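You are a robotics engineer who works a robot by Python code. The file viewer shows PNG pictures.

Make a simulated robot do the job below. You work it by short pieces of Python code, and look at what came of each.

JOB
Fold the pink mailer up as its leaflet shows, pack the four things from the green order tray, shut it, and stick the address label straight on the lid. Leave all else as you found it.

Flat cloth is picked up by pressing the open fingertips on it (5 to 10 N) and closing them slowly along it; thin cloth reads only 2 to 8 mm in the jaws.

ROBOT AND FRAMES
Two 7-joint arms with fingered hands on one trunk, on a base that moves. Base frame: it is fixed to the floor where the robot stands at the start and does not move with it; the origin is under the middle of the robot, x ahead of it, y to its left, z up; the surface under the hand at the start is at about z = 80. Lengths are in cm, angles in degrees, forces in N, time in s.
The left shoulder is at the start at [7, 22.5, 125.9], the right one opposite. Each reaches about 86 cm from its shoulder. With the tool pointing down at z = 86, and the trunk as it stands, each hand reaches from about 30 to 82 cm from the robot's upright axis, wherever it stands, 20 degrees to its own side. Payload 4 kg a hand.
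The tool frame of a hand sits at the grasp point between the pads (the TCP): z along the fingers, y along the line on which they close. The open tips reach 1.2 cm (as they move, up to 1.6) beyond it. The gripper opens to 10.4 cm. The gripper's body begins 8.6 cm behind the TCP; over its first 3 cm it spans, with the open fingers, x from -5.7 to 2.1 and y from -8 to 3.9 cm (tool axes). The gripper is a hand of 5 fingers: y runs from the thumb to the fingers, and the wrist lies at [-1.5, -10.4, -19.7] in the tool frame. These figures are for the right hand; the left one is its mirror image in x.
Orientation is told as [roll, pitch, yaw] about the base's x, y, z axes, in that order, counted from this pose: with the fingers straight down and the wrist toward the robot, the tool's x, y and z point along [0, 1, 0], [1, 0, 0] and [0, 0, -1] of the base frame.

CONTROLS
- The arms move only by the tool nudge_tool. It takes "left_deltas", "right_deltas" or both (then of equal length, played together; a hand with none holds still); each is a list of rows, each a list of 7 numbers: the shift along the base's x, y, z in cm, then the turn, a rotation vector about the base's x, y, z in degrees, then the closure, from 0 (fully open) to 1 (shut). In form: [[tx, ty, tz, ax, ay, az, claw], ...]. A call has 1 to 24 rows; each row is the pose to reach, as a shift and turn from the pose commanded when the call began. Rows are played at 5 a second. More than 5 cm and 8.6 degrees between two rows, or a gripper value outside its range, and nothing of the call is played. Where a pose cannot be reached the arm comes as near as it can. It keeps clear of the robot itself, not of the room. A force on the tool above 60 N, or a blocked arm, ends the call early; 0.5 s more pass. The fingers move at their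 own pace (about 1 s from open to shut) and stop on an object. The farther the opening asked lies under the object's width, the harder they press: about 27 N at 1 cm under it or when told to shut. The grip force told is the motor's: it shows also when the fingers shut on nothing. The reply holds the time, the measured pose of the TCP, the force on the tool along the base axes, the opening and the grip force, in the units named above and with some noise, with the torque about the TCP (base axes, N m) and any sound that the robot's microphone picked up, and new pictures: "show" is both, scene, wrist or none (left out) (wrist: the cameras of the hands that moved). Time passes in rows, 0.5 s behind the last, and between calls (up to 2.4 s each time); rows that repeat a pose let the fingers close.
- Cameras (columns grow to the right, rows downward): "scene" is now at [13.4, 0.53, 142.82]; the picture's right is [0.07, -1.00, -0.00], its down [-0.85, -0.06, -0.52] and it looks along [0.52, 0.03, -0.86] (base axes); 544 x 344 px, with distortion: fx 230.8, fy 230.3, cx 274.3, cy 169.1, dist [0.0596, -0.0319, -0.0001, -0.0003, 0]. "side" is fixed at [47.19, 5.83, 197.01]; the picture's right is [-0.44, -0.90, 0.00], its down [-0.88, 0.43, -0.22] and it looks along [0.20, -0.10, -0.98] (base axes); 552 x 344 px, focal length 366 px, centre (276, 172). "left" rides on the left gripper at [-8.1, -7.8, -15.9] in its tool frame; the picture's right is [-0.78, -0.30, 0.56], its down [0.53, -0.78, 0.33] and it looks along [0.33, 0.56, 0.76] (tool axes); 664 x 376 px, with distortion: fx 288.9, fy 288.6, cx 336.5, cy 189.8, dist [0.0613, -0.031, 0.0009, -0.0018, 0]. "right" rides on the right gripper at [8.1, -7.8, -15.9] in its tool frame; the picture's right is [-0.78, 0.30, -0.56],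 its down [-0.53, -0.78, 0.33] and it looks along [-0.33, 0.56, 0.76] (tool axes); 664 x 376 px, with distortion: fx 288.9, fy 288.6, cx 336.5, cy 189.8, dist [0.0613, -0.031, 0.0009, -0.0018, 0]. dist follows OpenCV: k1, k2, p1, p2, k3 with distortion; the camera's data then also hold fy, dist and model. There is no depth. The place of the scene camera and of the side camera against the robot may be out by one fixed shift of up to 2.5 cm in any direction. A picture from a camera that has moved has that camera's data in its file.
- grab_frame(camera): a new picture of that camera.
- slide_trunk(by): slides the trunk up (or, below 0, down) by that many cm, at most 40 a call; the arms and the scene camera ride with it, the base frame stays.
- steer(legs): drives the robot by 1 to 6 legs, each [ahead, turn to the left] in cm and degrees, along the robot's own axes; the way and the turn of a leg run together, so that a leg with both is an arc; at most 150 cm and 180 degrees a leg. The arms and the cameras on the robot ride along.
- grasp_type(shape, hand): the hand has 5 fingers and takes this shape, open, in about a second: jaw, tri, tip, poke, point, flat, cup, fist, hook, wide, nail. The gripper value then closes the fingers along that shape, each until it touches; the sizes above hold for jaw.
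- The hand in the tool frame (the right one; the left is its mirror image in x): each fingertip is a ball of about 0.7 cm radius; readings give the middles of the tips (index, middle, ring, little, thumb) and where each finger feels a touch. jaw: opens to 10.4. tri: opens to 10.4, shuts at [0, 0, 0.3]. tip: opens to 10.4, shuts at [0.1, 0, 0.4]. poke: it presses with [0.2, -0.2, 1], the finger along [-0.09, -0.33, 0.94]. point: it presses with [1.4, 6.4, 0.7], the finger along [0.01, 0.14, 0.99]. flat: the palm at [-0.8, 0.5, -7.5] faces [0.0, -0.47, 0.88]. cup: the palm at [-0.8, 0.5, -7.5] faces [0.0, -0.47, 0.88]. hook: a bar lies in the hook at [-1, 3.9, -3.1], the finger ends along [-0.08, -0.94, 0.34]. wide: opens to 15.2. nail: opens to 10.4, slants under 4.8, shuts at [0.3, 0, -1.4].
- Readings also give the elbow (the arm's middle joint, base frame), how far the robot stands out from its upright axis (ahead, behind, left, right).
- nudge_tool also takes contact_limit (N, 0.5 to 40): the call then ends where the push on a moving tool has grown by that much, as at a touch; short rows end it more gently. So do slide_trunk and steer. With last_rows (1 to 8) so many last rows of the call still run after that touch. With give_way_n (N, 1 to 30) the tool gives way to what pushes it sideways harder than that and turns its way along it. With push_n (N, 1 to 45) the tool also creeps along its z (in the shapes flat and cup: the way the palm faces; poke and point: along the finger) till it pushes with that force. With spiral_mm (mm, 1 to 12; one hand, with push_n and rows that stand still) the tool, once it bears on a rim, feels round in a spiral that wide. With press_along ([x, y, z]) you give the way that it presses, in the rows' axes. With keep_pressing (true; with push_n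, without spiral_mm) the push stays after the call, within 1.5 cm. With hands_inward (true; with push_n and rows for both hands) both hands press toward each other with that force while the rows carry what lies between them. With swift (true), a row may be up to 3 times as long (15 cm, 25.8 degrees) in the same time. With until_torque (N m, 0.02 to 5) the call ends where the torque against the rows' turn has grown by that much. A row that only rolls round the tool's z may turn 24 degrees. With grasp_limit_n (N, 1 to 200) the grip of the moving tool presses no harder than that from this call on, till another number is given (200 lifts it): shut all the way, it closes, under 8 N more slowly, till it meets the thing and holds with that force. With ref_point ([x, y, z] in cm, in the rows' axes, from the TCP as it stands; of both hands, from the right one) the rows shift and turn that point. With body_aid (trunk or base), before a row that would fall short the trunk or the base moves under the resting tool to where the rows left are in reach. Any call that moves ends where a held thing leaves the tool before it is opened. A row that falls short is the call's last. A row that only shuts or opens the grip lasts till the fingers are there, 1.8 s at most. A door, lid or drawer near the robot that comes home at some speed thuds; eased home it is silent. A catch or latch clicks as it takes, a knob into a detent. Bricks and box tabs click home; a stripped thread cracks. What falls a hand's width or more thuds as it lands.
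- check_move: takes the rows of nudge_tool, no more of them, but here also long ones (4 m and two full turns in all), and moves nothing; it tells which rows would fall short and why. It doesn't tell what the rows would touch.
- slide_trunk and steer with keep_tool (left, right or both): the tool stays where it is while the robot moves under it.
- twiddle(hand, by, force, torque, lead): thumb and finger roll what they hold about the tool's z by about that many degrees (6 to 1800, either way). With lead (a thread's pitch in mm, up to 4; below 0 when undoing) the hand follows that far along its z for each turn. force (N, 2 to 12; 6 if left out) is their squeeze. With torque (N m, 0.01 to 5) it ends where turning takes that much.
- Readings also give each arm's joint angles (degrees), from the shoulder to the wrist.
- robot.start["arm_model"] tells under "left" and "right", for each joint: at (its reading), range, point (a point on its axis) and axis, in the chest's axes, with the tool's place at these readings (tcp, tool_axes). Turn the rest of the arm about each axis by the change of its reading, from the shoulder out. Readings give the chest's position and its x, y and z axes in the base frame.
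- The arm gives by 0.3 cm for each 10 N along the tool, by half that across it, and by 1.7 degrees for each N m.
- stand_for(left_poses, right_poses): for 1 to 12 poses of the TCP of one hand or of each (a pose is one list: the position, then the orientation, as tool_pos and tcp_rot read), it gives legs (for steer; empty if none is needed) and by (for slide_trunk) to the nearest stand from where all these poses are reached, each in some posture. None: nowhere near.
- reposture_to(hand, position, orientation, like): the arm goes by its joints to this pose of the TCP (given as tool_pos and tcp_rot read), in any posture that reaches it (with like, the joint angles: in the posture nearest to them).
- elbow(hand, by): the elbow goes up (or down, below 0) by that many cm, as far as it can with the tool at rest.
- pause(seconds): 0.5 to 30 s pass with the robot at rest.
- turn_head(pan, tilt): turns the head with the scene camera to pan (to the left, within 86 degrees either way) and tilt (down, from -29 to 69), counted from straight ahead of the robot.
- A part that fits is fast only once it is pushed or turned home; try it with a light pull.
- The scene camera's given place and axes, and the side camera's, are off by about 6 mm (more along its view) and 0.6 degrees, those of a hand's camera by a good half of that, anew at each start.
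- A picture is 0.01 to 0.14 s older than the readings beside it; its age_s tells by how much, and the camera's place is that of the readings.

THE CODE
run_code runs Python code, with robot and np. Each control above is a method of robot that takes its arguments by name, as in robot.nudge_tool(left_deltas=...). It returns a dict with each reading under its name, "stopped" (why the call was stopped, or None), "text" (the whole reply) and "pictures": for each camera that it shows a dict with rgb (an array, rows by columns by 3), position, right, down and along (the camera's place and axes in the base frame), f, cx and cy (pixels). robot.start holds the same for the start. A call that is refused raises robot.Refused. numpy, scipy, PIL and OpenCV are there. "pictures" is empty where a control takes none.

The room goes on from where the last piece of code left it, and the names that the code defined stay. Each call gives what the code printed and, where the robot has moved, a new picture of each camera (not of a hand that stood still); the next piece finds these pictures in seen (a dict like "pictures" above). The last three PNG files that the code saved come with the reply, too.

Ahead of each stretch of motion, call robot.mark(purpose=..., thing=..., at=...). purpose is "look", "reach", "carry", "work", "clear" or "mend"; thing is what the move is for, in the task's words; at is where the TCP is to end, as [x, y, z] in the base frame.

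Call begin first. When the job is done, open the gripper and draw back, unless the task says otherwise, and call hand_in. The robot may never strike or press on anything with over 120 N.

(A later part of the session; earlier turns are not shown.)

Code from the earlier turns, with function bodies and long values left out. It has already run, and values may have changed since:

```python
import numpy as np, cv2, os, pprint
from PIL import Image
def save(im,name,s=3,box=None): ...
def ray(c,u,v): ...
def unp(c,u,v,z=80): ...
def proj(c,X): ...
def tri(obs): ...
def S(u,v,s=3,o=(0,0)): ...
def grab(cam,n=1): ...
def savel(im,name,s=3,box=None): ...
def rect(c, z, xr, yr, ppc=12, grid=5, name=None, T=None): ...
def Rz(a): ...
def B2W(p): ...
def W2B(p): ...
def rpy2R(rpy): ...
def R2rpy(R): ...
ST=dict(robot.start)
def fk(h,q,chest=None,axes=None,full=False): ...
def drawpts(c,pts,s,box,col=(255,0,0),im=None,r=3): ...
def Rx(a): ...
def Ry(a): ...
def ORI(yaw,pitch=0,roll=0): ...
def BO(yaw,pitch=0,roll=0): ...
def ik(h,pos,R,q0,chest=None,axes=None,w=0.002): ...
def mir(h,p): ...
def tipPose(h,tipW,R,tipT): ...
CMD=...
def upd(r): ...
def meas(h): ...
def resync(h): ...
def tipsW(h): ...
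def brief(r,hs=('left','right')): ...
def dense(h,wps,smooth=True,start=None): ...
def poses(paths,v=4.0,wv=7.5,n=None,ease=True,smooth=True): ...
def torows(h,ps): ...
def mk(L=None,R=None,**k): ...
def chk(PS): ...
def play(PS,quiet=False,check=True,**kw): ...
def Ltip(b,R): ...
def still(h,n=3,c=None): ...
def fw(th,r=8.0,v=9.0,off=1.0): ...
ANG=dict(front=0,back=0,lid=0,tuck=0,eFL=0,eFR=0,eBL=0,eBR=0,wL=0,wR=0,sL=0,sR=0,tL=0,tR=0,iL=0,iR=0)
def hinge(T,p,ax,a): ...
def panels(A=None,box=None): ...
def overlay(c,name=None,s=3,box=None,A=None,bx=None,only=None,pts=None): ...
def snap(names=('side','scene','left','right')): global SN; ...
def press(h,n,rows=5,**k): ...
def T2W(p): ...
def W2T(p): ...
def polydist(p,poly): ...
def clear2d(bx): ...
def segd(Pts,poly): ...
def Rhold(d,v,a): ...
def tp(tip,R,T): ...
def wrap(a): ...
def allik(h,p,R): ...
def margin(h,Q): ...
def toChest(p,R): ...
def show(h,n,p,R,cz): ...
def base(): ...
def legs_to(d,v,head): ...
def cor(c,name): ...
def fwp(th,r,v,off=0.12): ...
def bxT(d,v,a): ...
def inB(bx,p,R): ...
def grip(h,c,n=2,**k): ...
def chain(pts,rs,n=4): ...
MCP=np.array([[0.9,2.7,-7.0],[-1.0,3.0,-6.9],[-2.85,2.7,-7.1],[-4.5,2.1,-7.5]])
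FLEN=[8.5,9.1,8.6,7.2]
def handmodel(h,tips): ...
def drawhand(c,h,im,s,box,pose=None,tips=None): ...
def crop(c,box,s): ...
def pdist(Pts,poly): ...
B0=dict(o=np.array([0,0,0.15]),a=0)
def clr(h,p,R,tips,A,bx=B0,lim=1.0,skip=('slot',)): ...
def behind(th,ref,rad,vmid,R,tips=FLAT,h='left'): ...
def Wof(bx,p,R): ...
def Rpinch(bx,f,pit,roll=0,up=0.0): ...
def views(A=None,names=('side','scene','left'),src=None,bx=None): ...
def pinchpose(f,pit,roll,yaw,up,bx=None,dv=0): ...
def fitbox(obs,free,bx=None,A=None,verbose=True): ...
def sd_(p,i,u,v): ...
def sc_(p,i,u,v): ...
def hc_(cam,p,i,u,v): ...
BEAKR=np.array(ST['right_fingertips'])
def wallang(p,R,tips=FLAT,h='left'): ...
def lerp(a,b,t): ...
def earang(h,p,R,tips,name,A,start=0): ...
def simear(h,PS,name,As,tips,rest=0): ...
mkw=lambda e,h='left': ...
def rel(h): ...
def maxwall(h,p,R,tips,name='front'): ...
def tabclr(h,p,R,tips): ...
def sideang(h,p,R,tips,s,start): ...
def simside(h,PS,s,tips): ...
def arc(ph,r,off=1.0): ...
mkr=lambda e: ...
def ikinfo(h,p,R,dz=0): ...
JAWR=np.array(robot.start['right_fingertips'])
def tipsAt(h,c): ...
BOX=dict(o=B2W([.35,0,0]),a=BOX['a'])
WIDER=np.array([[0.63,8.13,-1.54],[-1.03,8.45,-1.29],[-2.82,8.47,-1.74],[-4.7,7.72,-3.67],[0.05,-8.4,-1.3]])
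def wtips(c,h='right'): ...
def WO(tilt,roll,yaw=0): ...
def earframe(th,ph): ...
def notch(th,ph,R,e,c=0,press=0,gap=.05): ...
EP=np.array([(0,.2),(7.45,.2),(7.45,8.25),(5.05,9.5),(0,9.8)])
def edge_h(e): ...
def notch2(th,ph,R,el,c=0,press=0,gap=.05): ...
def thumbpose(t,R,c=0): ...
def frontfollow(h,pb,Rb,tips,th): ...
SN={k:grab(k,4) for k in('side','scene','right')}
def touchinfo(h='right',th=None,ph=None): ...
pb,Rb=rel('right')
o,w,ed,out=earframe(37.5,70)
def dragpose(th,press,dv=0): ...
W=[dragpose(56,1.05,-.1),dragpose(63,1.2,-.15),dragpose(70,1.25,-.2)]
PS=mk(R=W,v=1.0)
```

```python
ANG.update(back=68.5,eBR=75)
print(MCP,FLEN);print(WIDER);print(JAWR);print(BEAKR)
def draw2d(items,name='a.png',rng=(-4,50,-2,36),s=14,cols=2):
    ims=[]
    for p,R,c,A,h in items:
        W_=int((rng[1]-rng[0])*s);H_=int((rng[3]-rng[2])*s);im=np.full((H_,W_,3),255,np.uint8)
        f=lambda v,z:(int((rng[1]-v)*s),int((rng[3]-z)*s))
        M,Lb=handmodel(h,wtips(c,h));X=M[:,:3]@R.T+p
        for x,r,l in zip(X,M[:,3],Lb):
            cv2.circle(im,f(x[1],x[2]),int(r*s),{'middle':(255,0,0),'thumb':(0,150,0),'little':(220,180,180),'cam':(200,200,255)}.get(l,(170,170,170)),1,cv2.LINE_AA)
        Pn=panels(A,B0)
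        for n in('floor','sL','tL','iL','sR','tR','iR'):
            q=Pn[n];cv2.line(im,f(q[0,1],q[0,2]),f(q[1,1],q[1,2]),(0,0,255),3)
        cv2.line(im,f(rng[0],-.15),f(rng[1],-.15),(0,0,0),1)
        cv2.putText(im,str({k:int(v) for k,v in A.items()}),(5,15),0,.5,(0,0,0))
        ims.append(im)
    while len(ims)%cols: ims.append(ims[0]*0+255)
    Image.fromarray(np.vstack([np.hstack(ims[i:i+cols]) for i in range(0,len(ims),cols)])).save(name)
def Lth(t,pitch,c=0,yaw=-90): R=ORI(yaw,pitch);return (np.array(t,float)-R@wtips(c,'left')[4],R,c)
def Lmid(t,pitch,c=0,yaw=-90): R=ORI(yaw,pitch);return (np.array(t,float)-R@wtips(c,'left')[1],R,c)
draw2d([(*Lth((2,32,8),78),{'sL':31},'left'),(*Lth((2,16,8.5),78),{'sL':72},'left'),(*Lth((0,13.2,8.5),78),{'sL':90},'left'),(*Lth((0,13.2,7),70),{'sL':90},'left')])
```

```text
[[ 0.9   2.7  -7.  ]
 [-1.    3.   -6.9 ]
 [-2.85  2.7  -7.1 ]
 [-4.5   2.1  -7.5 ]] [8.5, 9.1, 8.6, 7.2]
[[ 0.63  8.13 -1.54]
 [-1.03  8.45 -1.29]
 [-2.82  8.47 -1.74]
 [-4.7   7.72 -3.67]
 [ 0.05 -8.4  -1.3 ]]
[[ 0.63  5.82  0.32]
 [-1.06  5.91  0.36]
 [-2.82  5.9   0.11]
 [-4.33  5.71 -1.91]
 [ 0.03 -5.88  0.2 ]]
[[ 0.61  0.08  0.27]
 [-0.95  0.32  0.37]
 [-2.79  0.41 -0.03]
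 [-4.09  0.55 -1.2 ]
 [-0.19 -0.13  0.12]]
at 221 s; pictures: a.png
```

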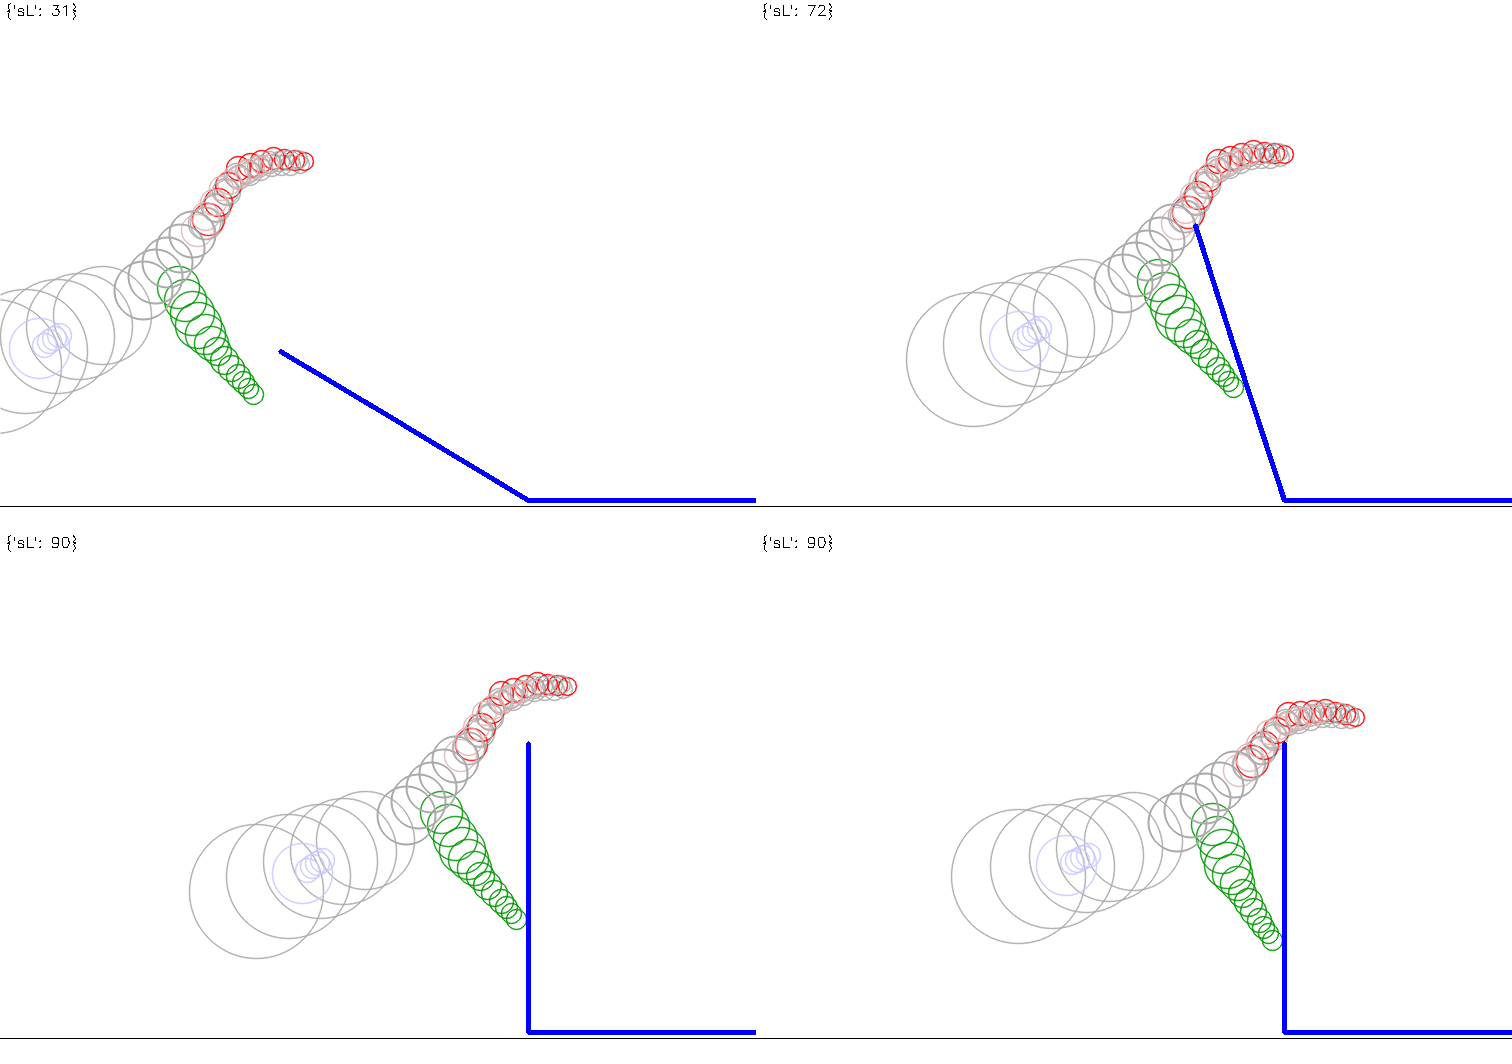

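```python
def Bw(e): return [(*inB(BOX,p,R),c) for p,R,c in e]
far=Lth((2,34,9.5),78)
WL=Bw([((.3,4,7),ORI(-8,5),1),((1.5,8,14.5),ORI(-25,10),.9),((2,17,18.5),ORI(-52,30),.5),((2,26,19),ORI(-76,58),.1),far])
PS=mk(L=WL,v=4.5,wv=8)
chk(PS)
def handdist(pL,RL,tL,pR,RR,tR):
    a,la=handmodel('left',tL);b,lb=handmodel('right',tR);A_=a[:,:3]@RL.T+pL;B_=b[:,:3]@RR.T+pR
    D=np.linalg.norm(A_[:,None]-B_[None],axis=2)-a[:,3][:,None]-b[:,3][None];i,j=np.unravel_index(D.argmin(),D.shape);return round(D[i,j],1),str(la[i]),str(lb[j])
pR,RR=meas('right')
for p,R,c in PS['left']:
    pb,Rb=W2B(p),Rz(-BOX['a'])@R
    print(pb.round(1),clr('left',pb,Rb,tipsAt('left',c),{},lim=1.5),handdist(p,R,tipsAt('left',c),pR,RR,WIDER),ikinfo('left',p,R))
for t,pt in(((2,32,8.5),78),((2,25,10),78),((2,16,10.5),78),((-1,13.2,9.5),78),((-1,13.2,7),70)):
    p,R,c=Bw([Lth(t,pt)])[0];print(t,ikinfo('left',p,R))
```

```text
17 rows: every row is in reach
[-0.2  3.6  2.9] {'floor': (1.3, 'middle')} (np.float64(5.8), 'cam', 'thumb') ([-6, 5, -39, 122, -22, -78, 31], 22)
[0.3 4.  7.3] {} (np.float64(7.2), 'cam', 'cam') ([-4, 3, -37, 127, -19, -84, 24], 16)
[ 0.9  5.5 11.2] {} (np.float64(9.2), 'cam', 'cam') ([-3, 3, -31, 134, -10, -87, 12], 10)
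[ 1.4  7.7 14.2] {} (np.float64(13.2), 'cam', 'cam') ([-2, -1, -21, 138, 1, -90, -3], 5)
[ 1.7  9.7 15.7] {} (np.float64(16.4), 'index', 'index') ([-3, 0, -11, 140, 15, -88, -13], 3)
[ 1.9 11.8 16.9] {} (np.float64(18.6), 'index', 'index') ([-4, 0, -1, 141, 30, -88, -23], 3)
[ 2.  14.  17.8] {} (np.float64(20.7), 'index', 'index') ([-3, 0, 10, 139, 45, -89, -33], 5)
[ 2.  16.2 18.4] {} (np.float64(22.6), 'index', 'index') ([-2, 0, 19, 135, 58, -92, -42], 9)
[ 2.  18.2 18.6] {} (np.float64(24.4), 'index', 'index') ([0, 1, 26, 129, 70, -95, -49], 14)
[ 2.  20.2 18.8] {} (np.float64(26.3), 'index', 'index') ([-1, 8, 27, 122, 84, -92, -54], 22)
[ 2.  22.2 18.9] {} (np.float64(28.2), 'index', 'index') ([0, 11, 29, 114, 95, -93, -60], 21)
[ 2.  24.1 19. ] {} (np.float64(30.2), 'index', 'index') ([0, 17, 27, 105, 107, -93, -66], 22)
[ 2. 26. 19.] {} (np.float64(32.3), 'index', 'index') ([1, 23, 24, 96, 118, -94, -74], 20)
[ 2.  27.7 18.8] {} (np.float64(34.3), 'middle', 'index') ([2, 31, 16, 86, 131, -95, -81], 20)
[ 2.  29.3 18.2] {'iL': (1.2, 'thumb')} (np.float64(36.2), 'middle', 'index') ([5, 39, 3, 76, 146, -97, -92], 17)
[ 2.  30.5 17.7] {'iL': (1.1, 'thumb')} (np.float64(37.5), 'middle', 'index') ([10, 39, -2, 67, 151, -104, -94], 10)
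[ 2.1 31.  17.4] {'iL': (1.2, 'thumb')} (np.float64(38.2), 'middle', 'index') ([12, 41, -8, 63, 155, -107, -97], 8)
(2, 32, 8.5) ([11, 39, -8, 64, 153, -105, -98], 9)
(2, 25, 10) ([7, 31, -3, 78, 146, -96, -93], 17)
(2, 16, 10.5) ([6, 13, 5, 87, 128, -94, -84], 21)
(-1, 13.2, 9.5) ([0, 7, 7, 92, 123, -95, -84], 20)
(-1, 13.2, 7) ([0, 10, 4, 93, 117, -92, -86], 22)
at 221 s; pictures: scene, side
```

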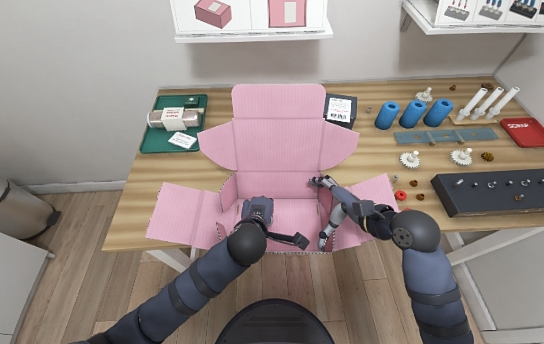

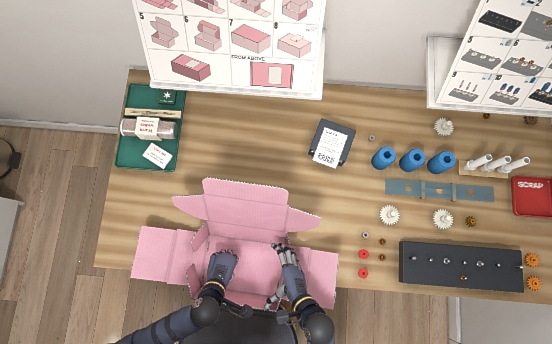

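```python
far=Lth((2,34.3,9.7),76)
WL=Bw([((.3,4,7),ORI(-8,5),1),((1.5,8,14.5),ORI(-25,10),.9),((2,17,18.5),ORI(-52,30),.5),((2,26.5,19.5),ORI(-76,56),.1),far])
PS=mk(L=WL,v=4.5,wv=8)
N=len(PS['left']);dp=dragpose(70.5,1.42,-.3)
PS['right']=[dp]*N
robot.mark(purpose='reach',thing='left side wall of the pink mailer',at=WL[-1][0].tolist())
r=play(PS)
if r and not r['stopped']:
    r=upd(robot.grasp_type(shape='wide',hand='left'));CMD['left'][2]=0;brief(r,['left','right'])
touchinfo('right',70,76)
snap();views(names=('side','scene','left'))
```

```text
17 rows: every row is in reach
 > right_touch: [-, -, [-3.52, 7.84, -4.17], [-4.31, 7.73, -3.65], -]
 > left joints allow a turn about the tool's z of: [20.0, -230.0]
 > right joints allow a turn about the tool's z of: [50.0, -220.0]
left pos [68.26, 40.1, 97.99] B [ 2.1 30.7 17.8] rot [0.5, -76.3, -124.7] F [0.2, 0.2, -0.9] w 9.86 g 0.1 q [11, 38, -1, 66, 150, -107, -93]
right pos [43.39, 10.01, 90.3] B [-1.4 -8.1 10.1] rot [41.4, 2.7, -34.2] F [-0.7, 0.0, 7.2] w 15.19 g 0.0 q [-16, 13, -5, 134, 36, -70, 31]
 > right_touch: [-, -, [-3.45, 7.88, -4.33], [-4.4, 7.74, -3.61], -]
left pos [68.27, 40.07, 97.99] B [ 2.1 30.7 17.8] rot [0.0, -76.0, -124.4] F [0.1, -0.6, 0.8] w 15.02 g 0.0 q [11, 38, -1, 66, 150, -106, -93]
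right pos [43.41, 9.97, 90.31] B [-1.4 -8.2 10.2] rot [41.4, 2.7, -34.2] F [-1.1, -1.7, 7.9] w 15.19 g 0.1 q [-16, 13, -5, 134, 36, -70, 31]
ring [-3.45, 7.88, -4.33] box [  6.53 -13.58  10.75] (' ear e,h,out', array([5.17, 9.54, 0.34]))
little [-4.4, 7.74, -3.61] box [  6.33 -13.82   9.59] (' ear e,h,out', array([5.02, 8.39, 0.62]))
F box [ 0.1 -2.   7.9]
at 226 s; pictures: scene, left, side, a.png, b.png, c.png
```

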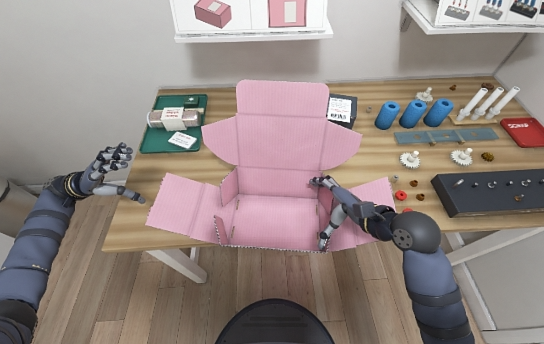

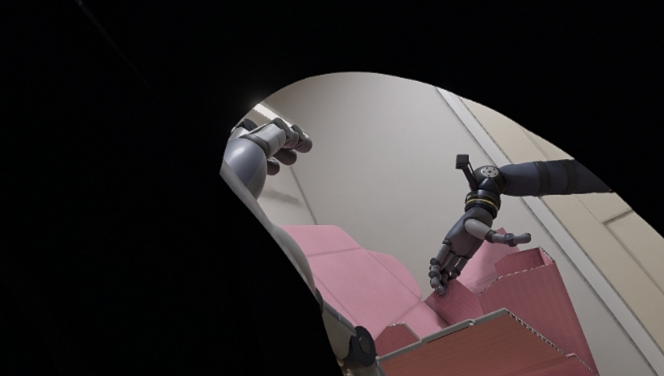

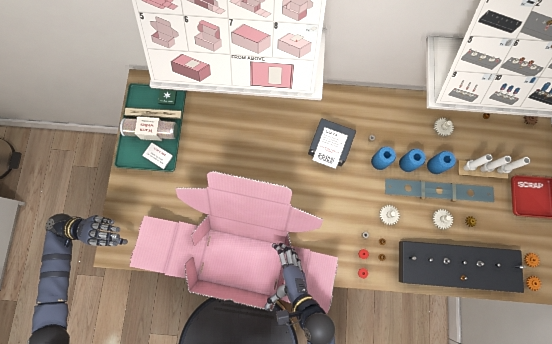

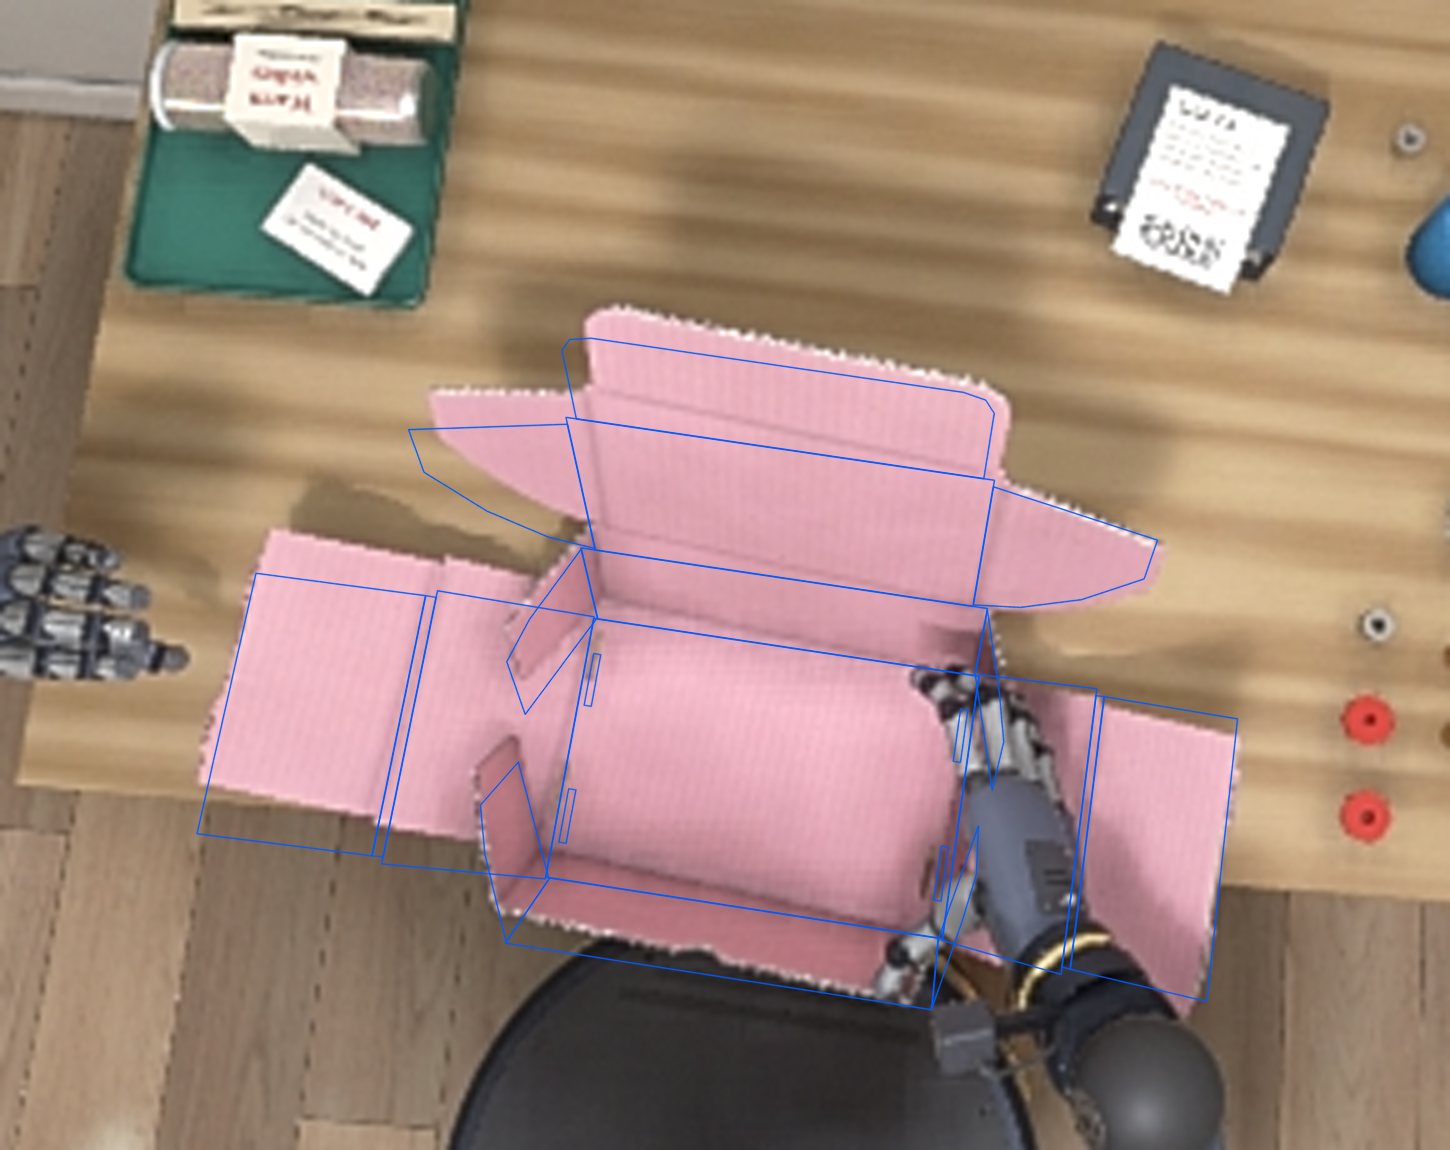

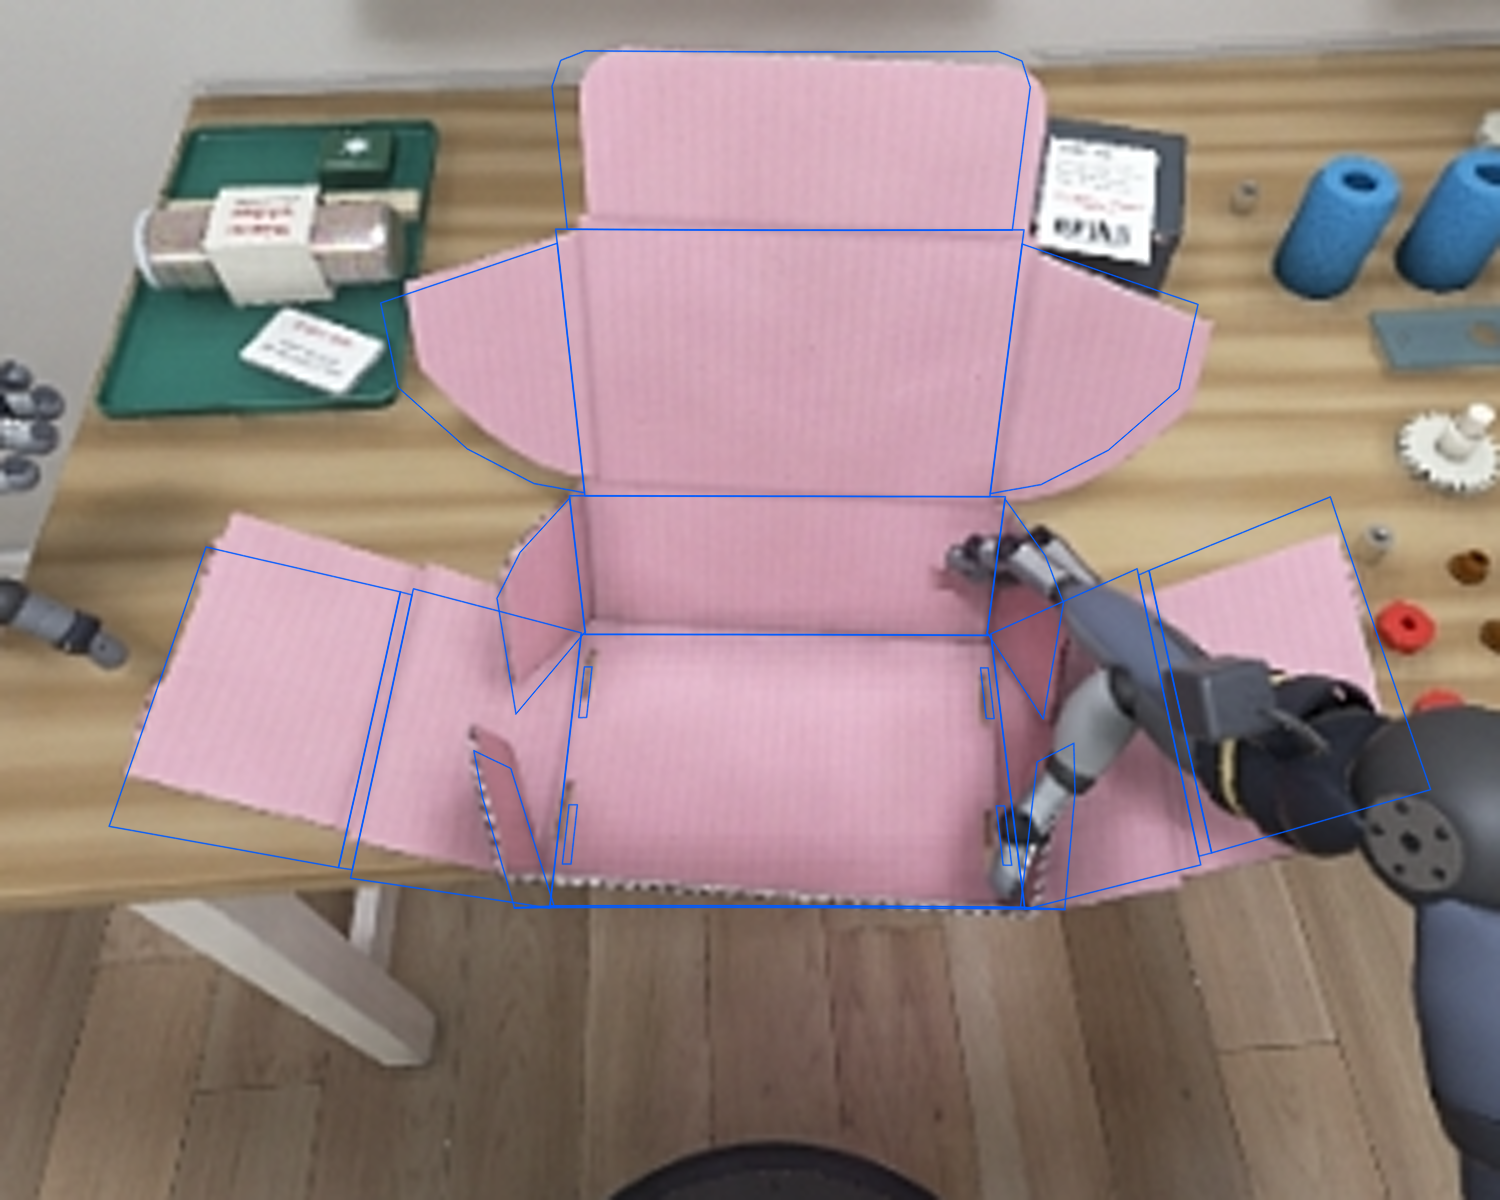

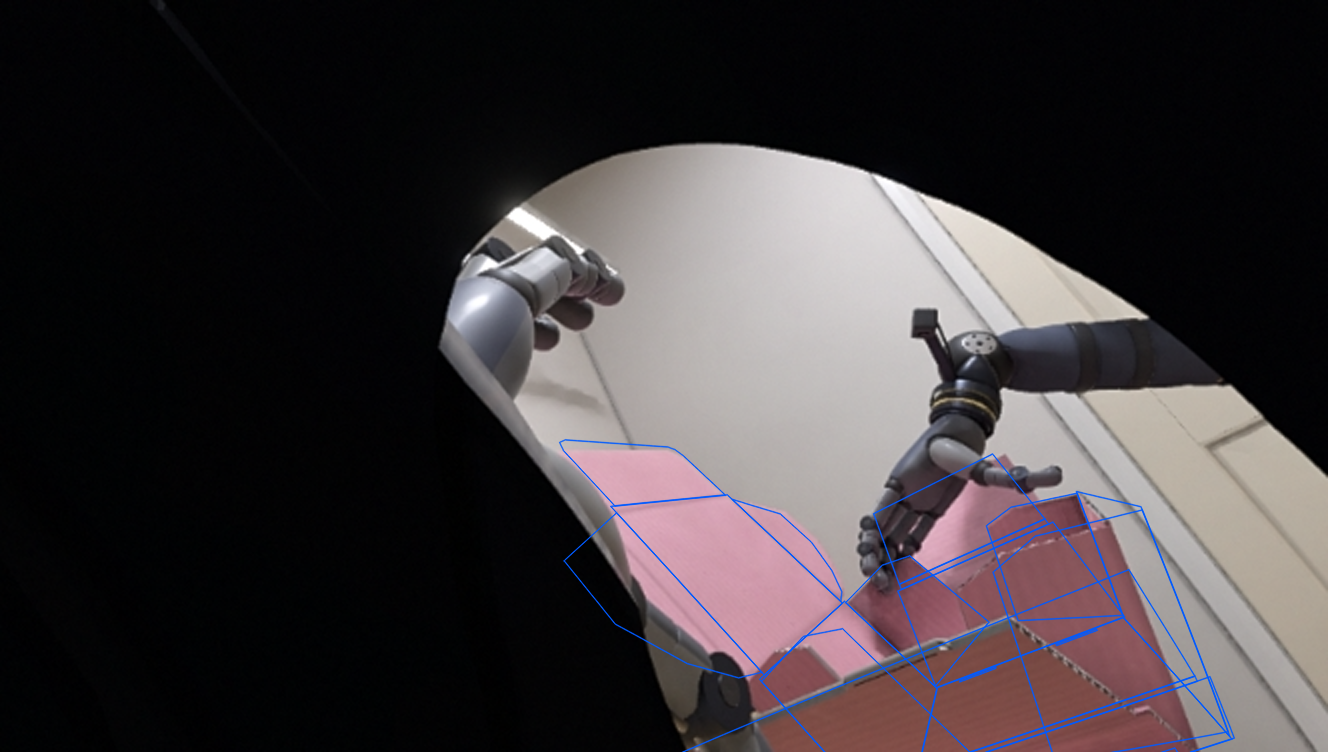

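```python
obs=[sd_('iL',2,272,530),sd_('iL',1,199,783),sd_('iR',2,1240,735),sd_('iR',1,1190,1017),sd_('wL',4,430,392),sd_('wR',4,1163,545),sd_('front',2,500,910),sd_('floor',1,548,853),sd_('sL',1,374,822),sd_('sL',2,446,557),
 sc_('iL',2,232,510),sc_('iL',1,123,768),sc_('iR',2,1338,528),sc_('wL',4,404,280),sc_('wR',4,1215,317),sc_('front',3,1032,908),sc_('front',2,510,873),sc_('floor',2,594,618)]
b,a=fitbox(obs,['x','y','z','a','roll','pit','back','front','sL','sR'])
b2,a2=fitbox(obs,['x','y','a','back','front','sL','sR'])
views(a,names=('side','scene'),bx=b)
```

```text
T [  4.9  -45.56  -0.45] yaw-TA -7.6 {'roll': np.float64(-0.2), 'pit': np.float64(-0.3)} {'back': np.float64(67.6), 'front': np.float64(74.9), 'sL': np.float64(31.6), 'sR': np.float64(46.7)} res [0.1 0.1 0.1 0.1 0.2 0.3 0.2 0.6 0.4 0.3 0.1 0.3 0.3 0.1 0.4 0.3 0.5 0.3]
T [  4.82 -45.7    0.15] yaw-TA -7.5 {} {'back': np.float64(68.1), 'front': np.float64(74.5), 'sL': np.float64(30.4), 'sR': np.float64(48.1)} res [0.1 0.1 0.1 0.1 0.2 0.5 0.2 0.5 0.3 0.2 0.3 0.4 0.8 0.3 0.3 0.6 0.4 0.4]
at 226 s; pictures: a.png, b.png
```

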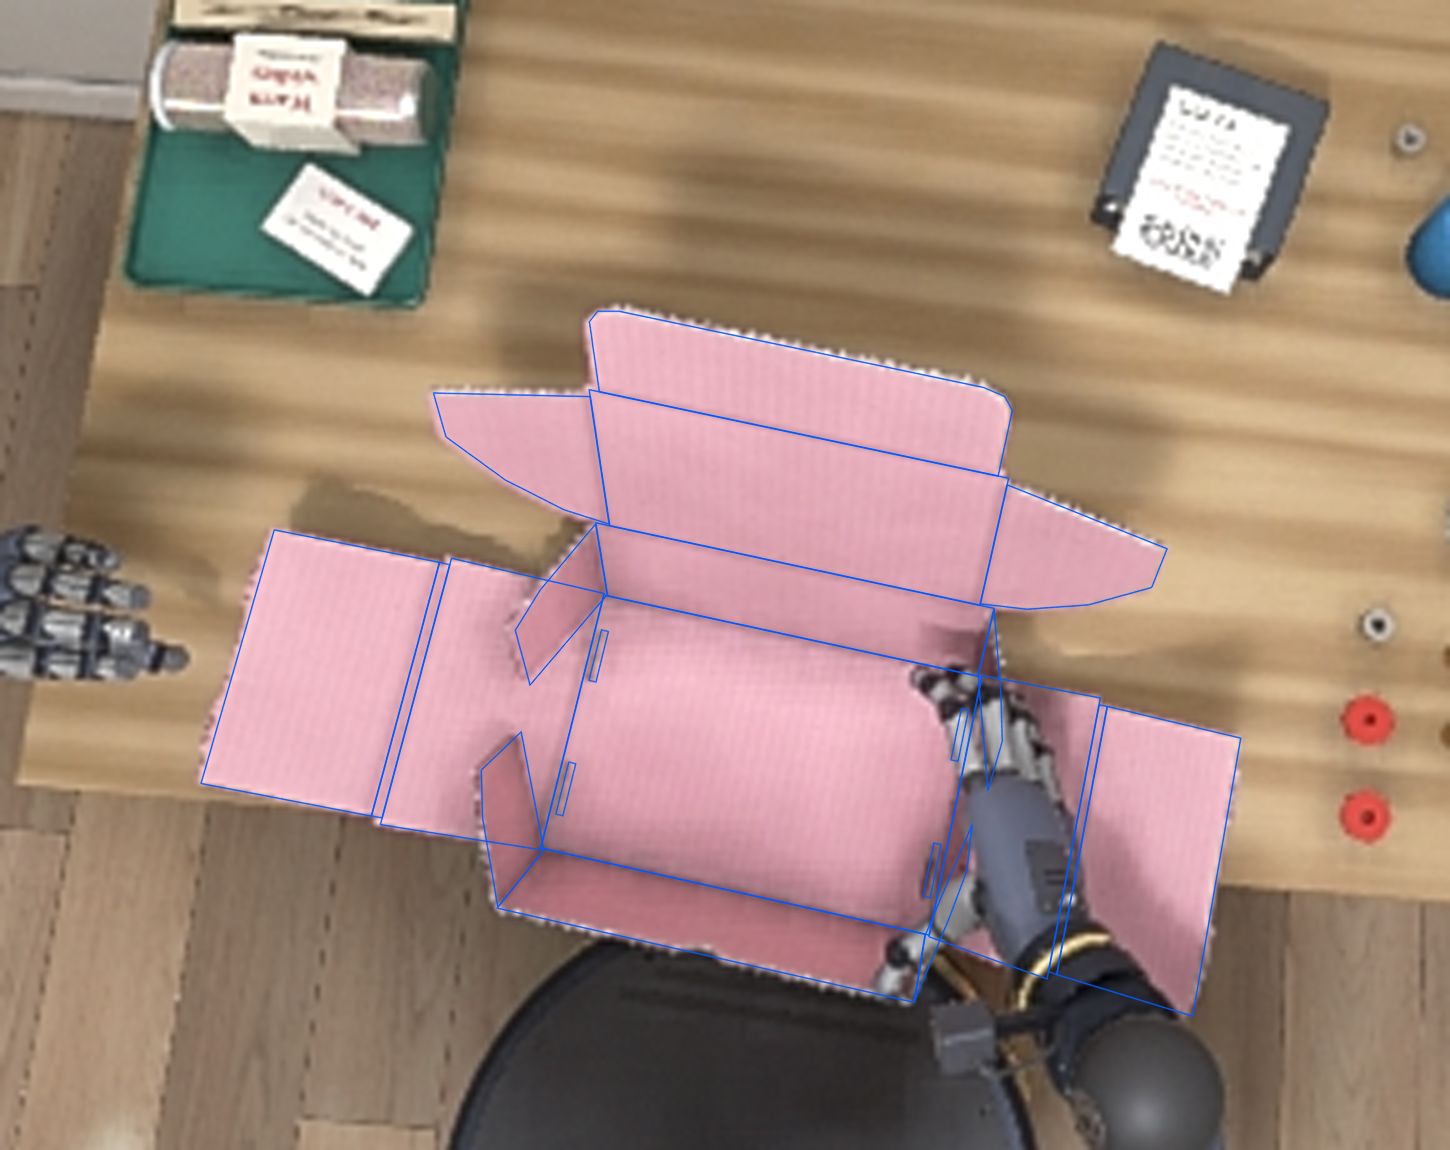

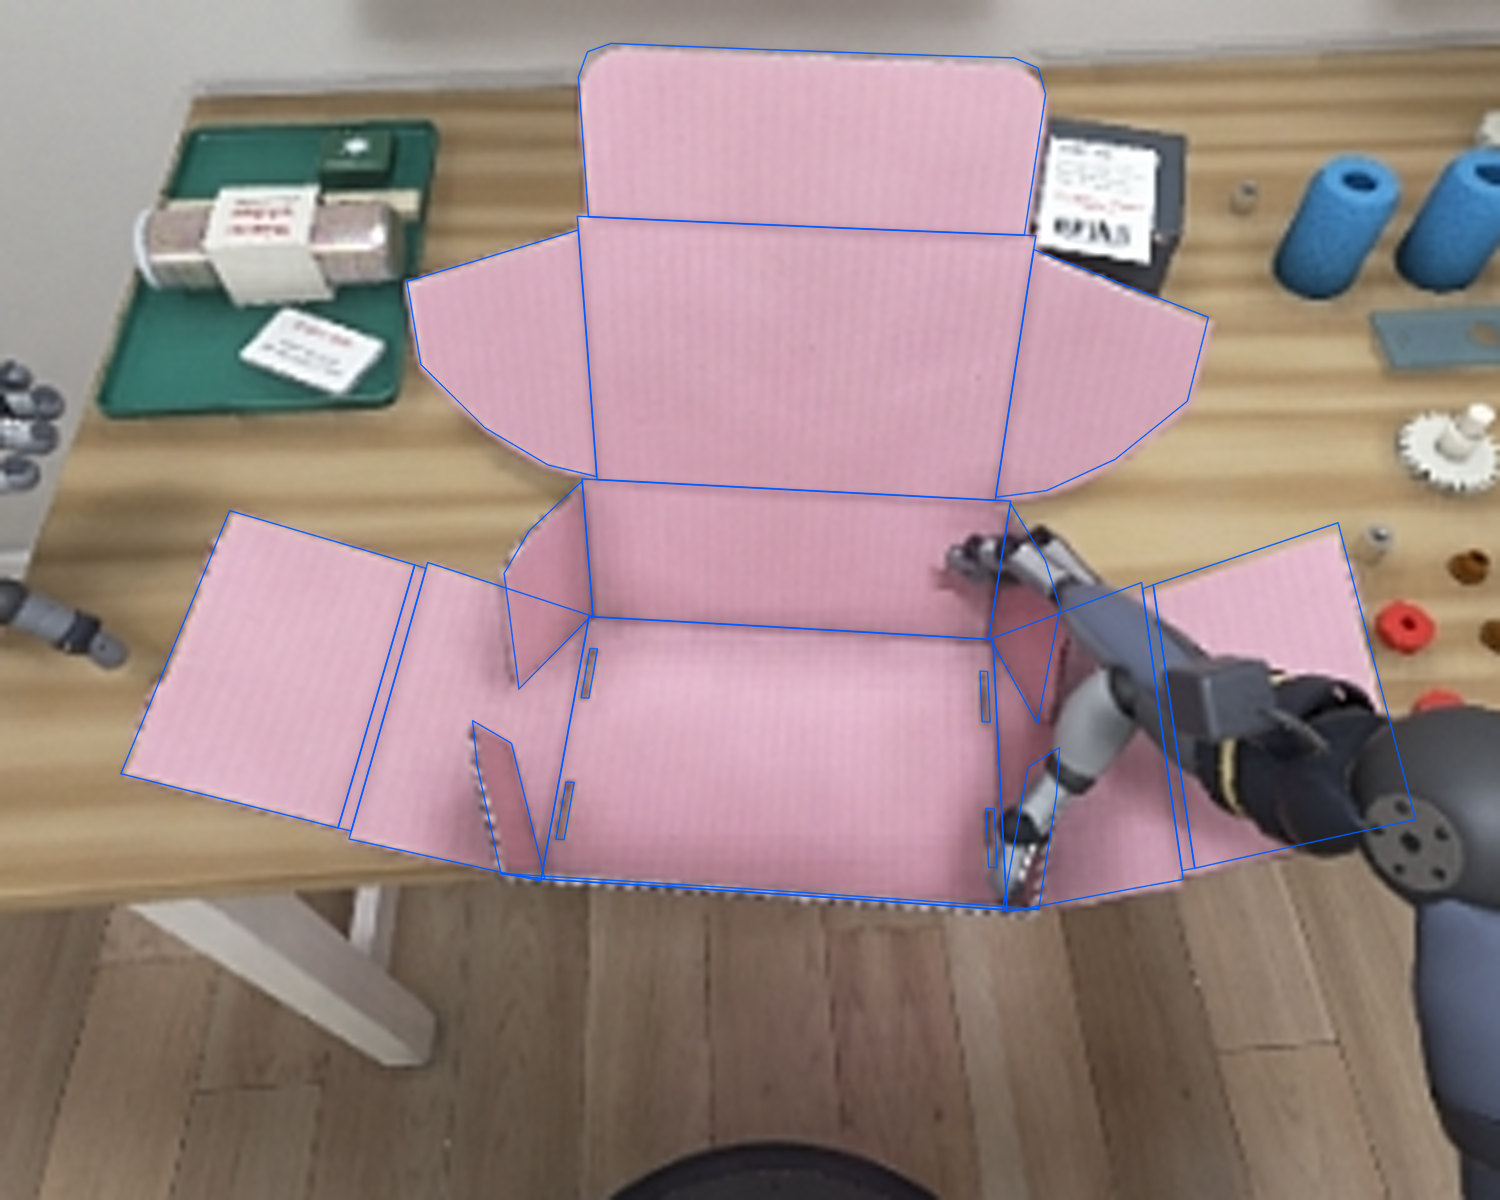

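```python
BOX.update(o=b2['o'],a=b2['a']);ANG.update(back=68,front=74.5,sL=31,sR=47,eBR=73)
WL=Bw([Lth((1.2,32,8.7),76),Lth((1.2,28,9.2),77),Lth((1,23,10.4),78),Lth((.8,18.5,10.6),78),Lth((.5,15.6,10),78)])
PS=mk(L=WL,v=1.6,wv=5)
ph=31
for p,R,c in PS['left']:
    pb,Rb=W2B(p),Rz(-BOX['a'])@R;ph,l=sideang('left',pb,Rb,wtips(0,'left'),'L',ph)
    print((pb+Rb@wtips(0,'left')[4]).round(1),ph,l,clr('left',pb,Rb,wtips(0,'left'),{'sL':ph},lim=2,skip=('slot','sL','iL','tL')))
robot.mark(purpose='work',thing='left side wall of the pink mailer',at=WL[-1][0].tolist())
r=play(PS)
touchinfo('left');touchinfo('right',68,74)
ANG.update(sL=ph)
snap();views(names=('side','scene','right'))
```

```text
[-0.2 33.6  9.3] 31.0 - {}
[ 0.8 32.5  8.8] 31.0 - {}
[ 1.5 31.1  8.7] 31.0 - {}
[ 1.4 29.5  9. ] 32.5 thumb u1.2 r21.5 {}
[ 1.2 28.   9.2] 37.0 - {}
[ 1.2 26.4  9.6] 41.5 - {}
[ 1.1 24.9 10. ] 46.0 thumb u0.6 r21.4 {}
[ 1.  23.4 10.4] 50.5 thumb u0.5 r21.2 {}
[ 1.  21.8 10.5] 55.0 - {}
[ 0.9 20.3 10.6] 58.0 thumb u0.4 r20.4 {}
[ 0.8 18.7 10.6] 62.5 thumb u0.8 r12.2 {}
[ 0.7 17.2 10.5] 70.0 thumb u0.7 r11.4 {}
[ 0.6 16.1 10.2] 74.5 thumb u0.6 r10.7 {}
[ 0.5 15.6 10. ] 77.5 thumb u0.5 r10.4 {}
14 rows: every row is in reach
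 > left_touch: [-, -, -, -, [-0.01, -8.04, -0.93]]
 > right_touch: [-, -, [-3.57, 7.85, -4.33], [-4.24, 7.73, -3.59], -]
 > left joints allow a turn about the tool's z of: [90.0, -100.0]
left pos [58.15, 24.92, 98.33] B [ 0.9 12.4 18.2] rot [-0.6, -77.9, -127.7] F [1.3, 0.1, 0.5] w 15.19 g 0.0 q [9, 24, -10, 84, 140, -88, -92]
thumb [-0.01, -8.04, -0.93] box [ 0.84 15.04 10.51] 
F box [1.  0.9 0.5]
ring [-3.57, 7.85, -4.33] box [  6.63 -13.41  10.66] (' ear e,h,out', array([ 5.32,  9.31, -0.05]))
little [-4.24, 7.73, -3.59] box [  6.46 -13.44   9.66] (' ear e,h,out', array([5.12, 8.33, 0.03]))
F box [ 0.7 -1.4  6.4]
at 229 s; pictures: scene, left, side, a.png, b.png, c.png
```

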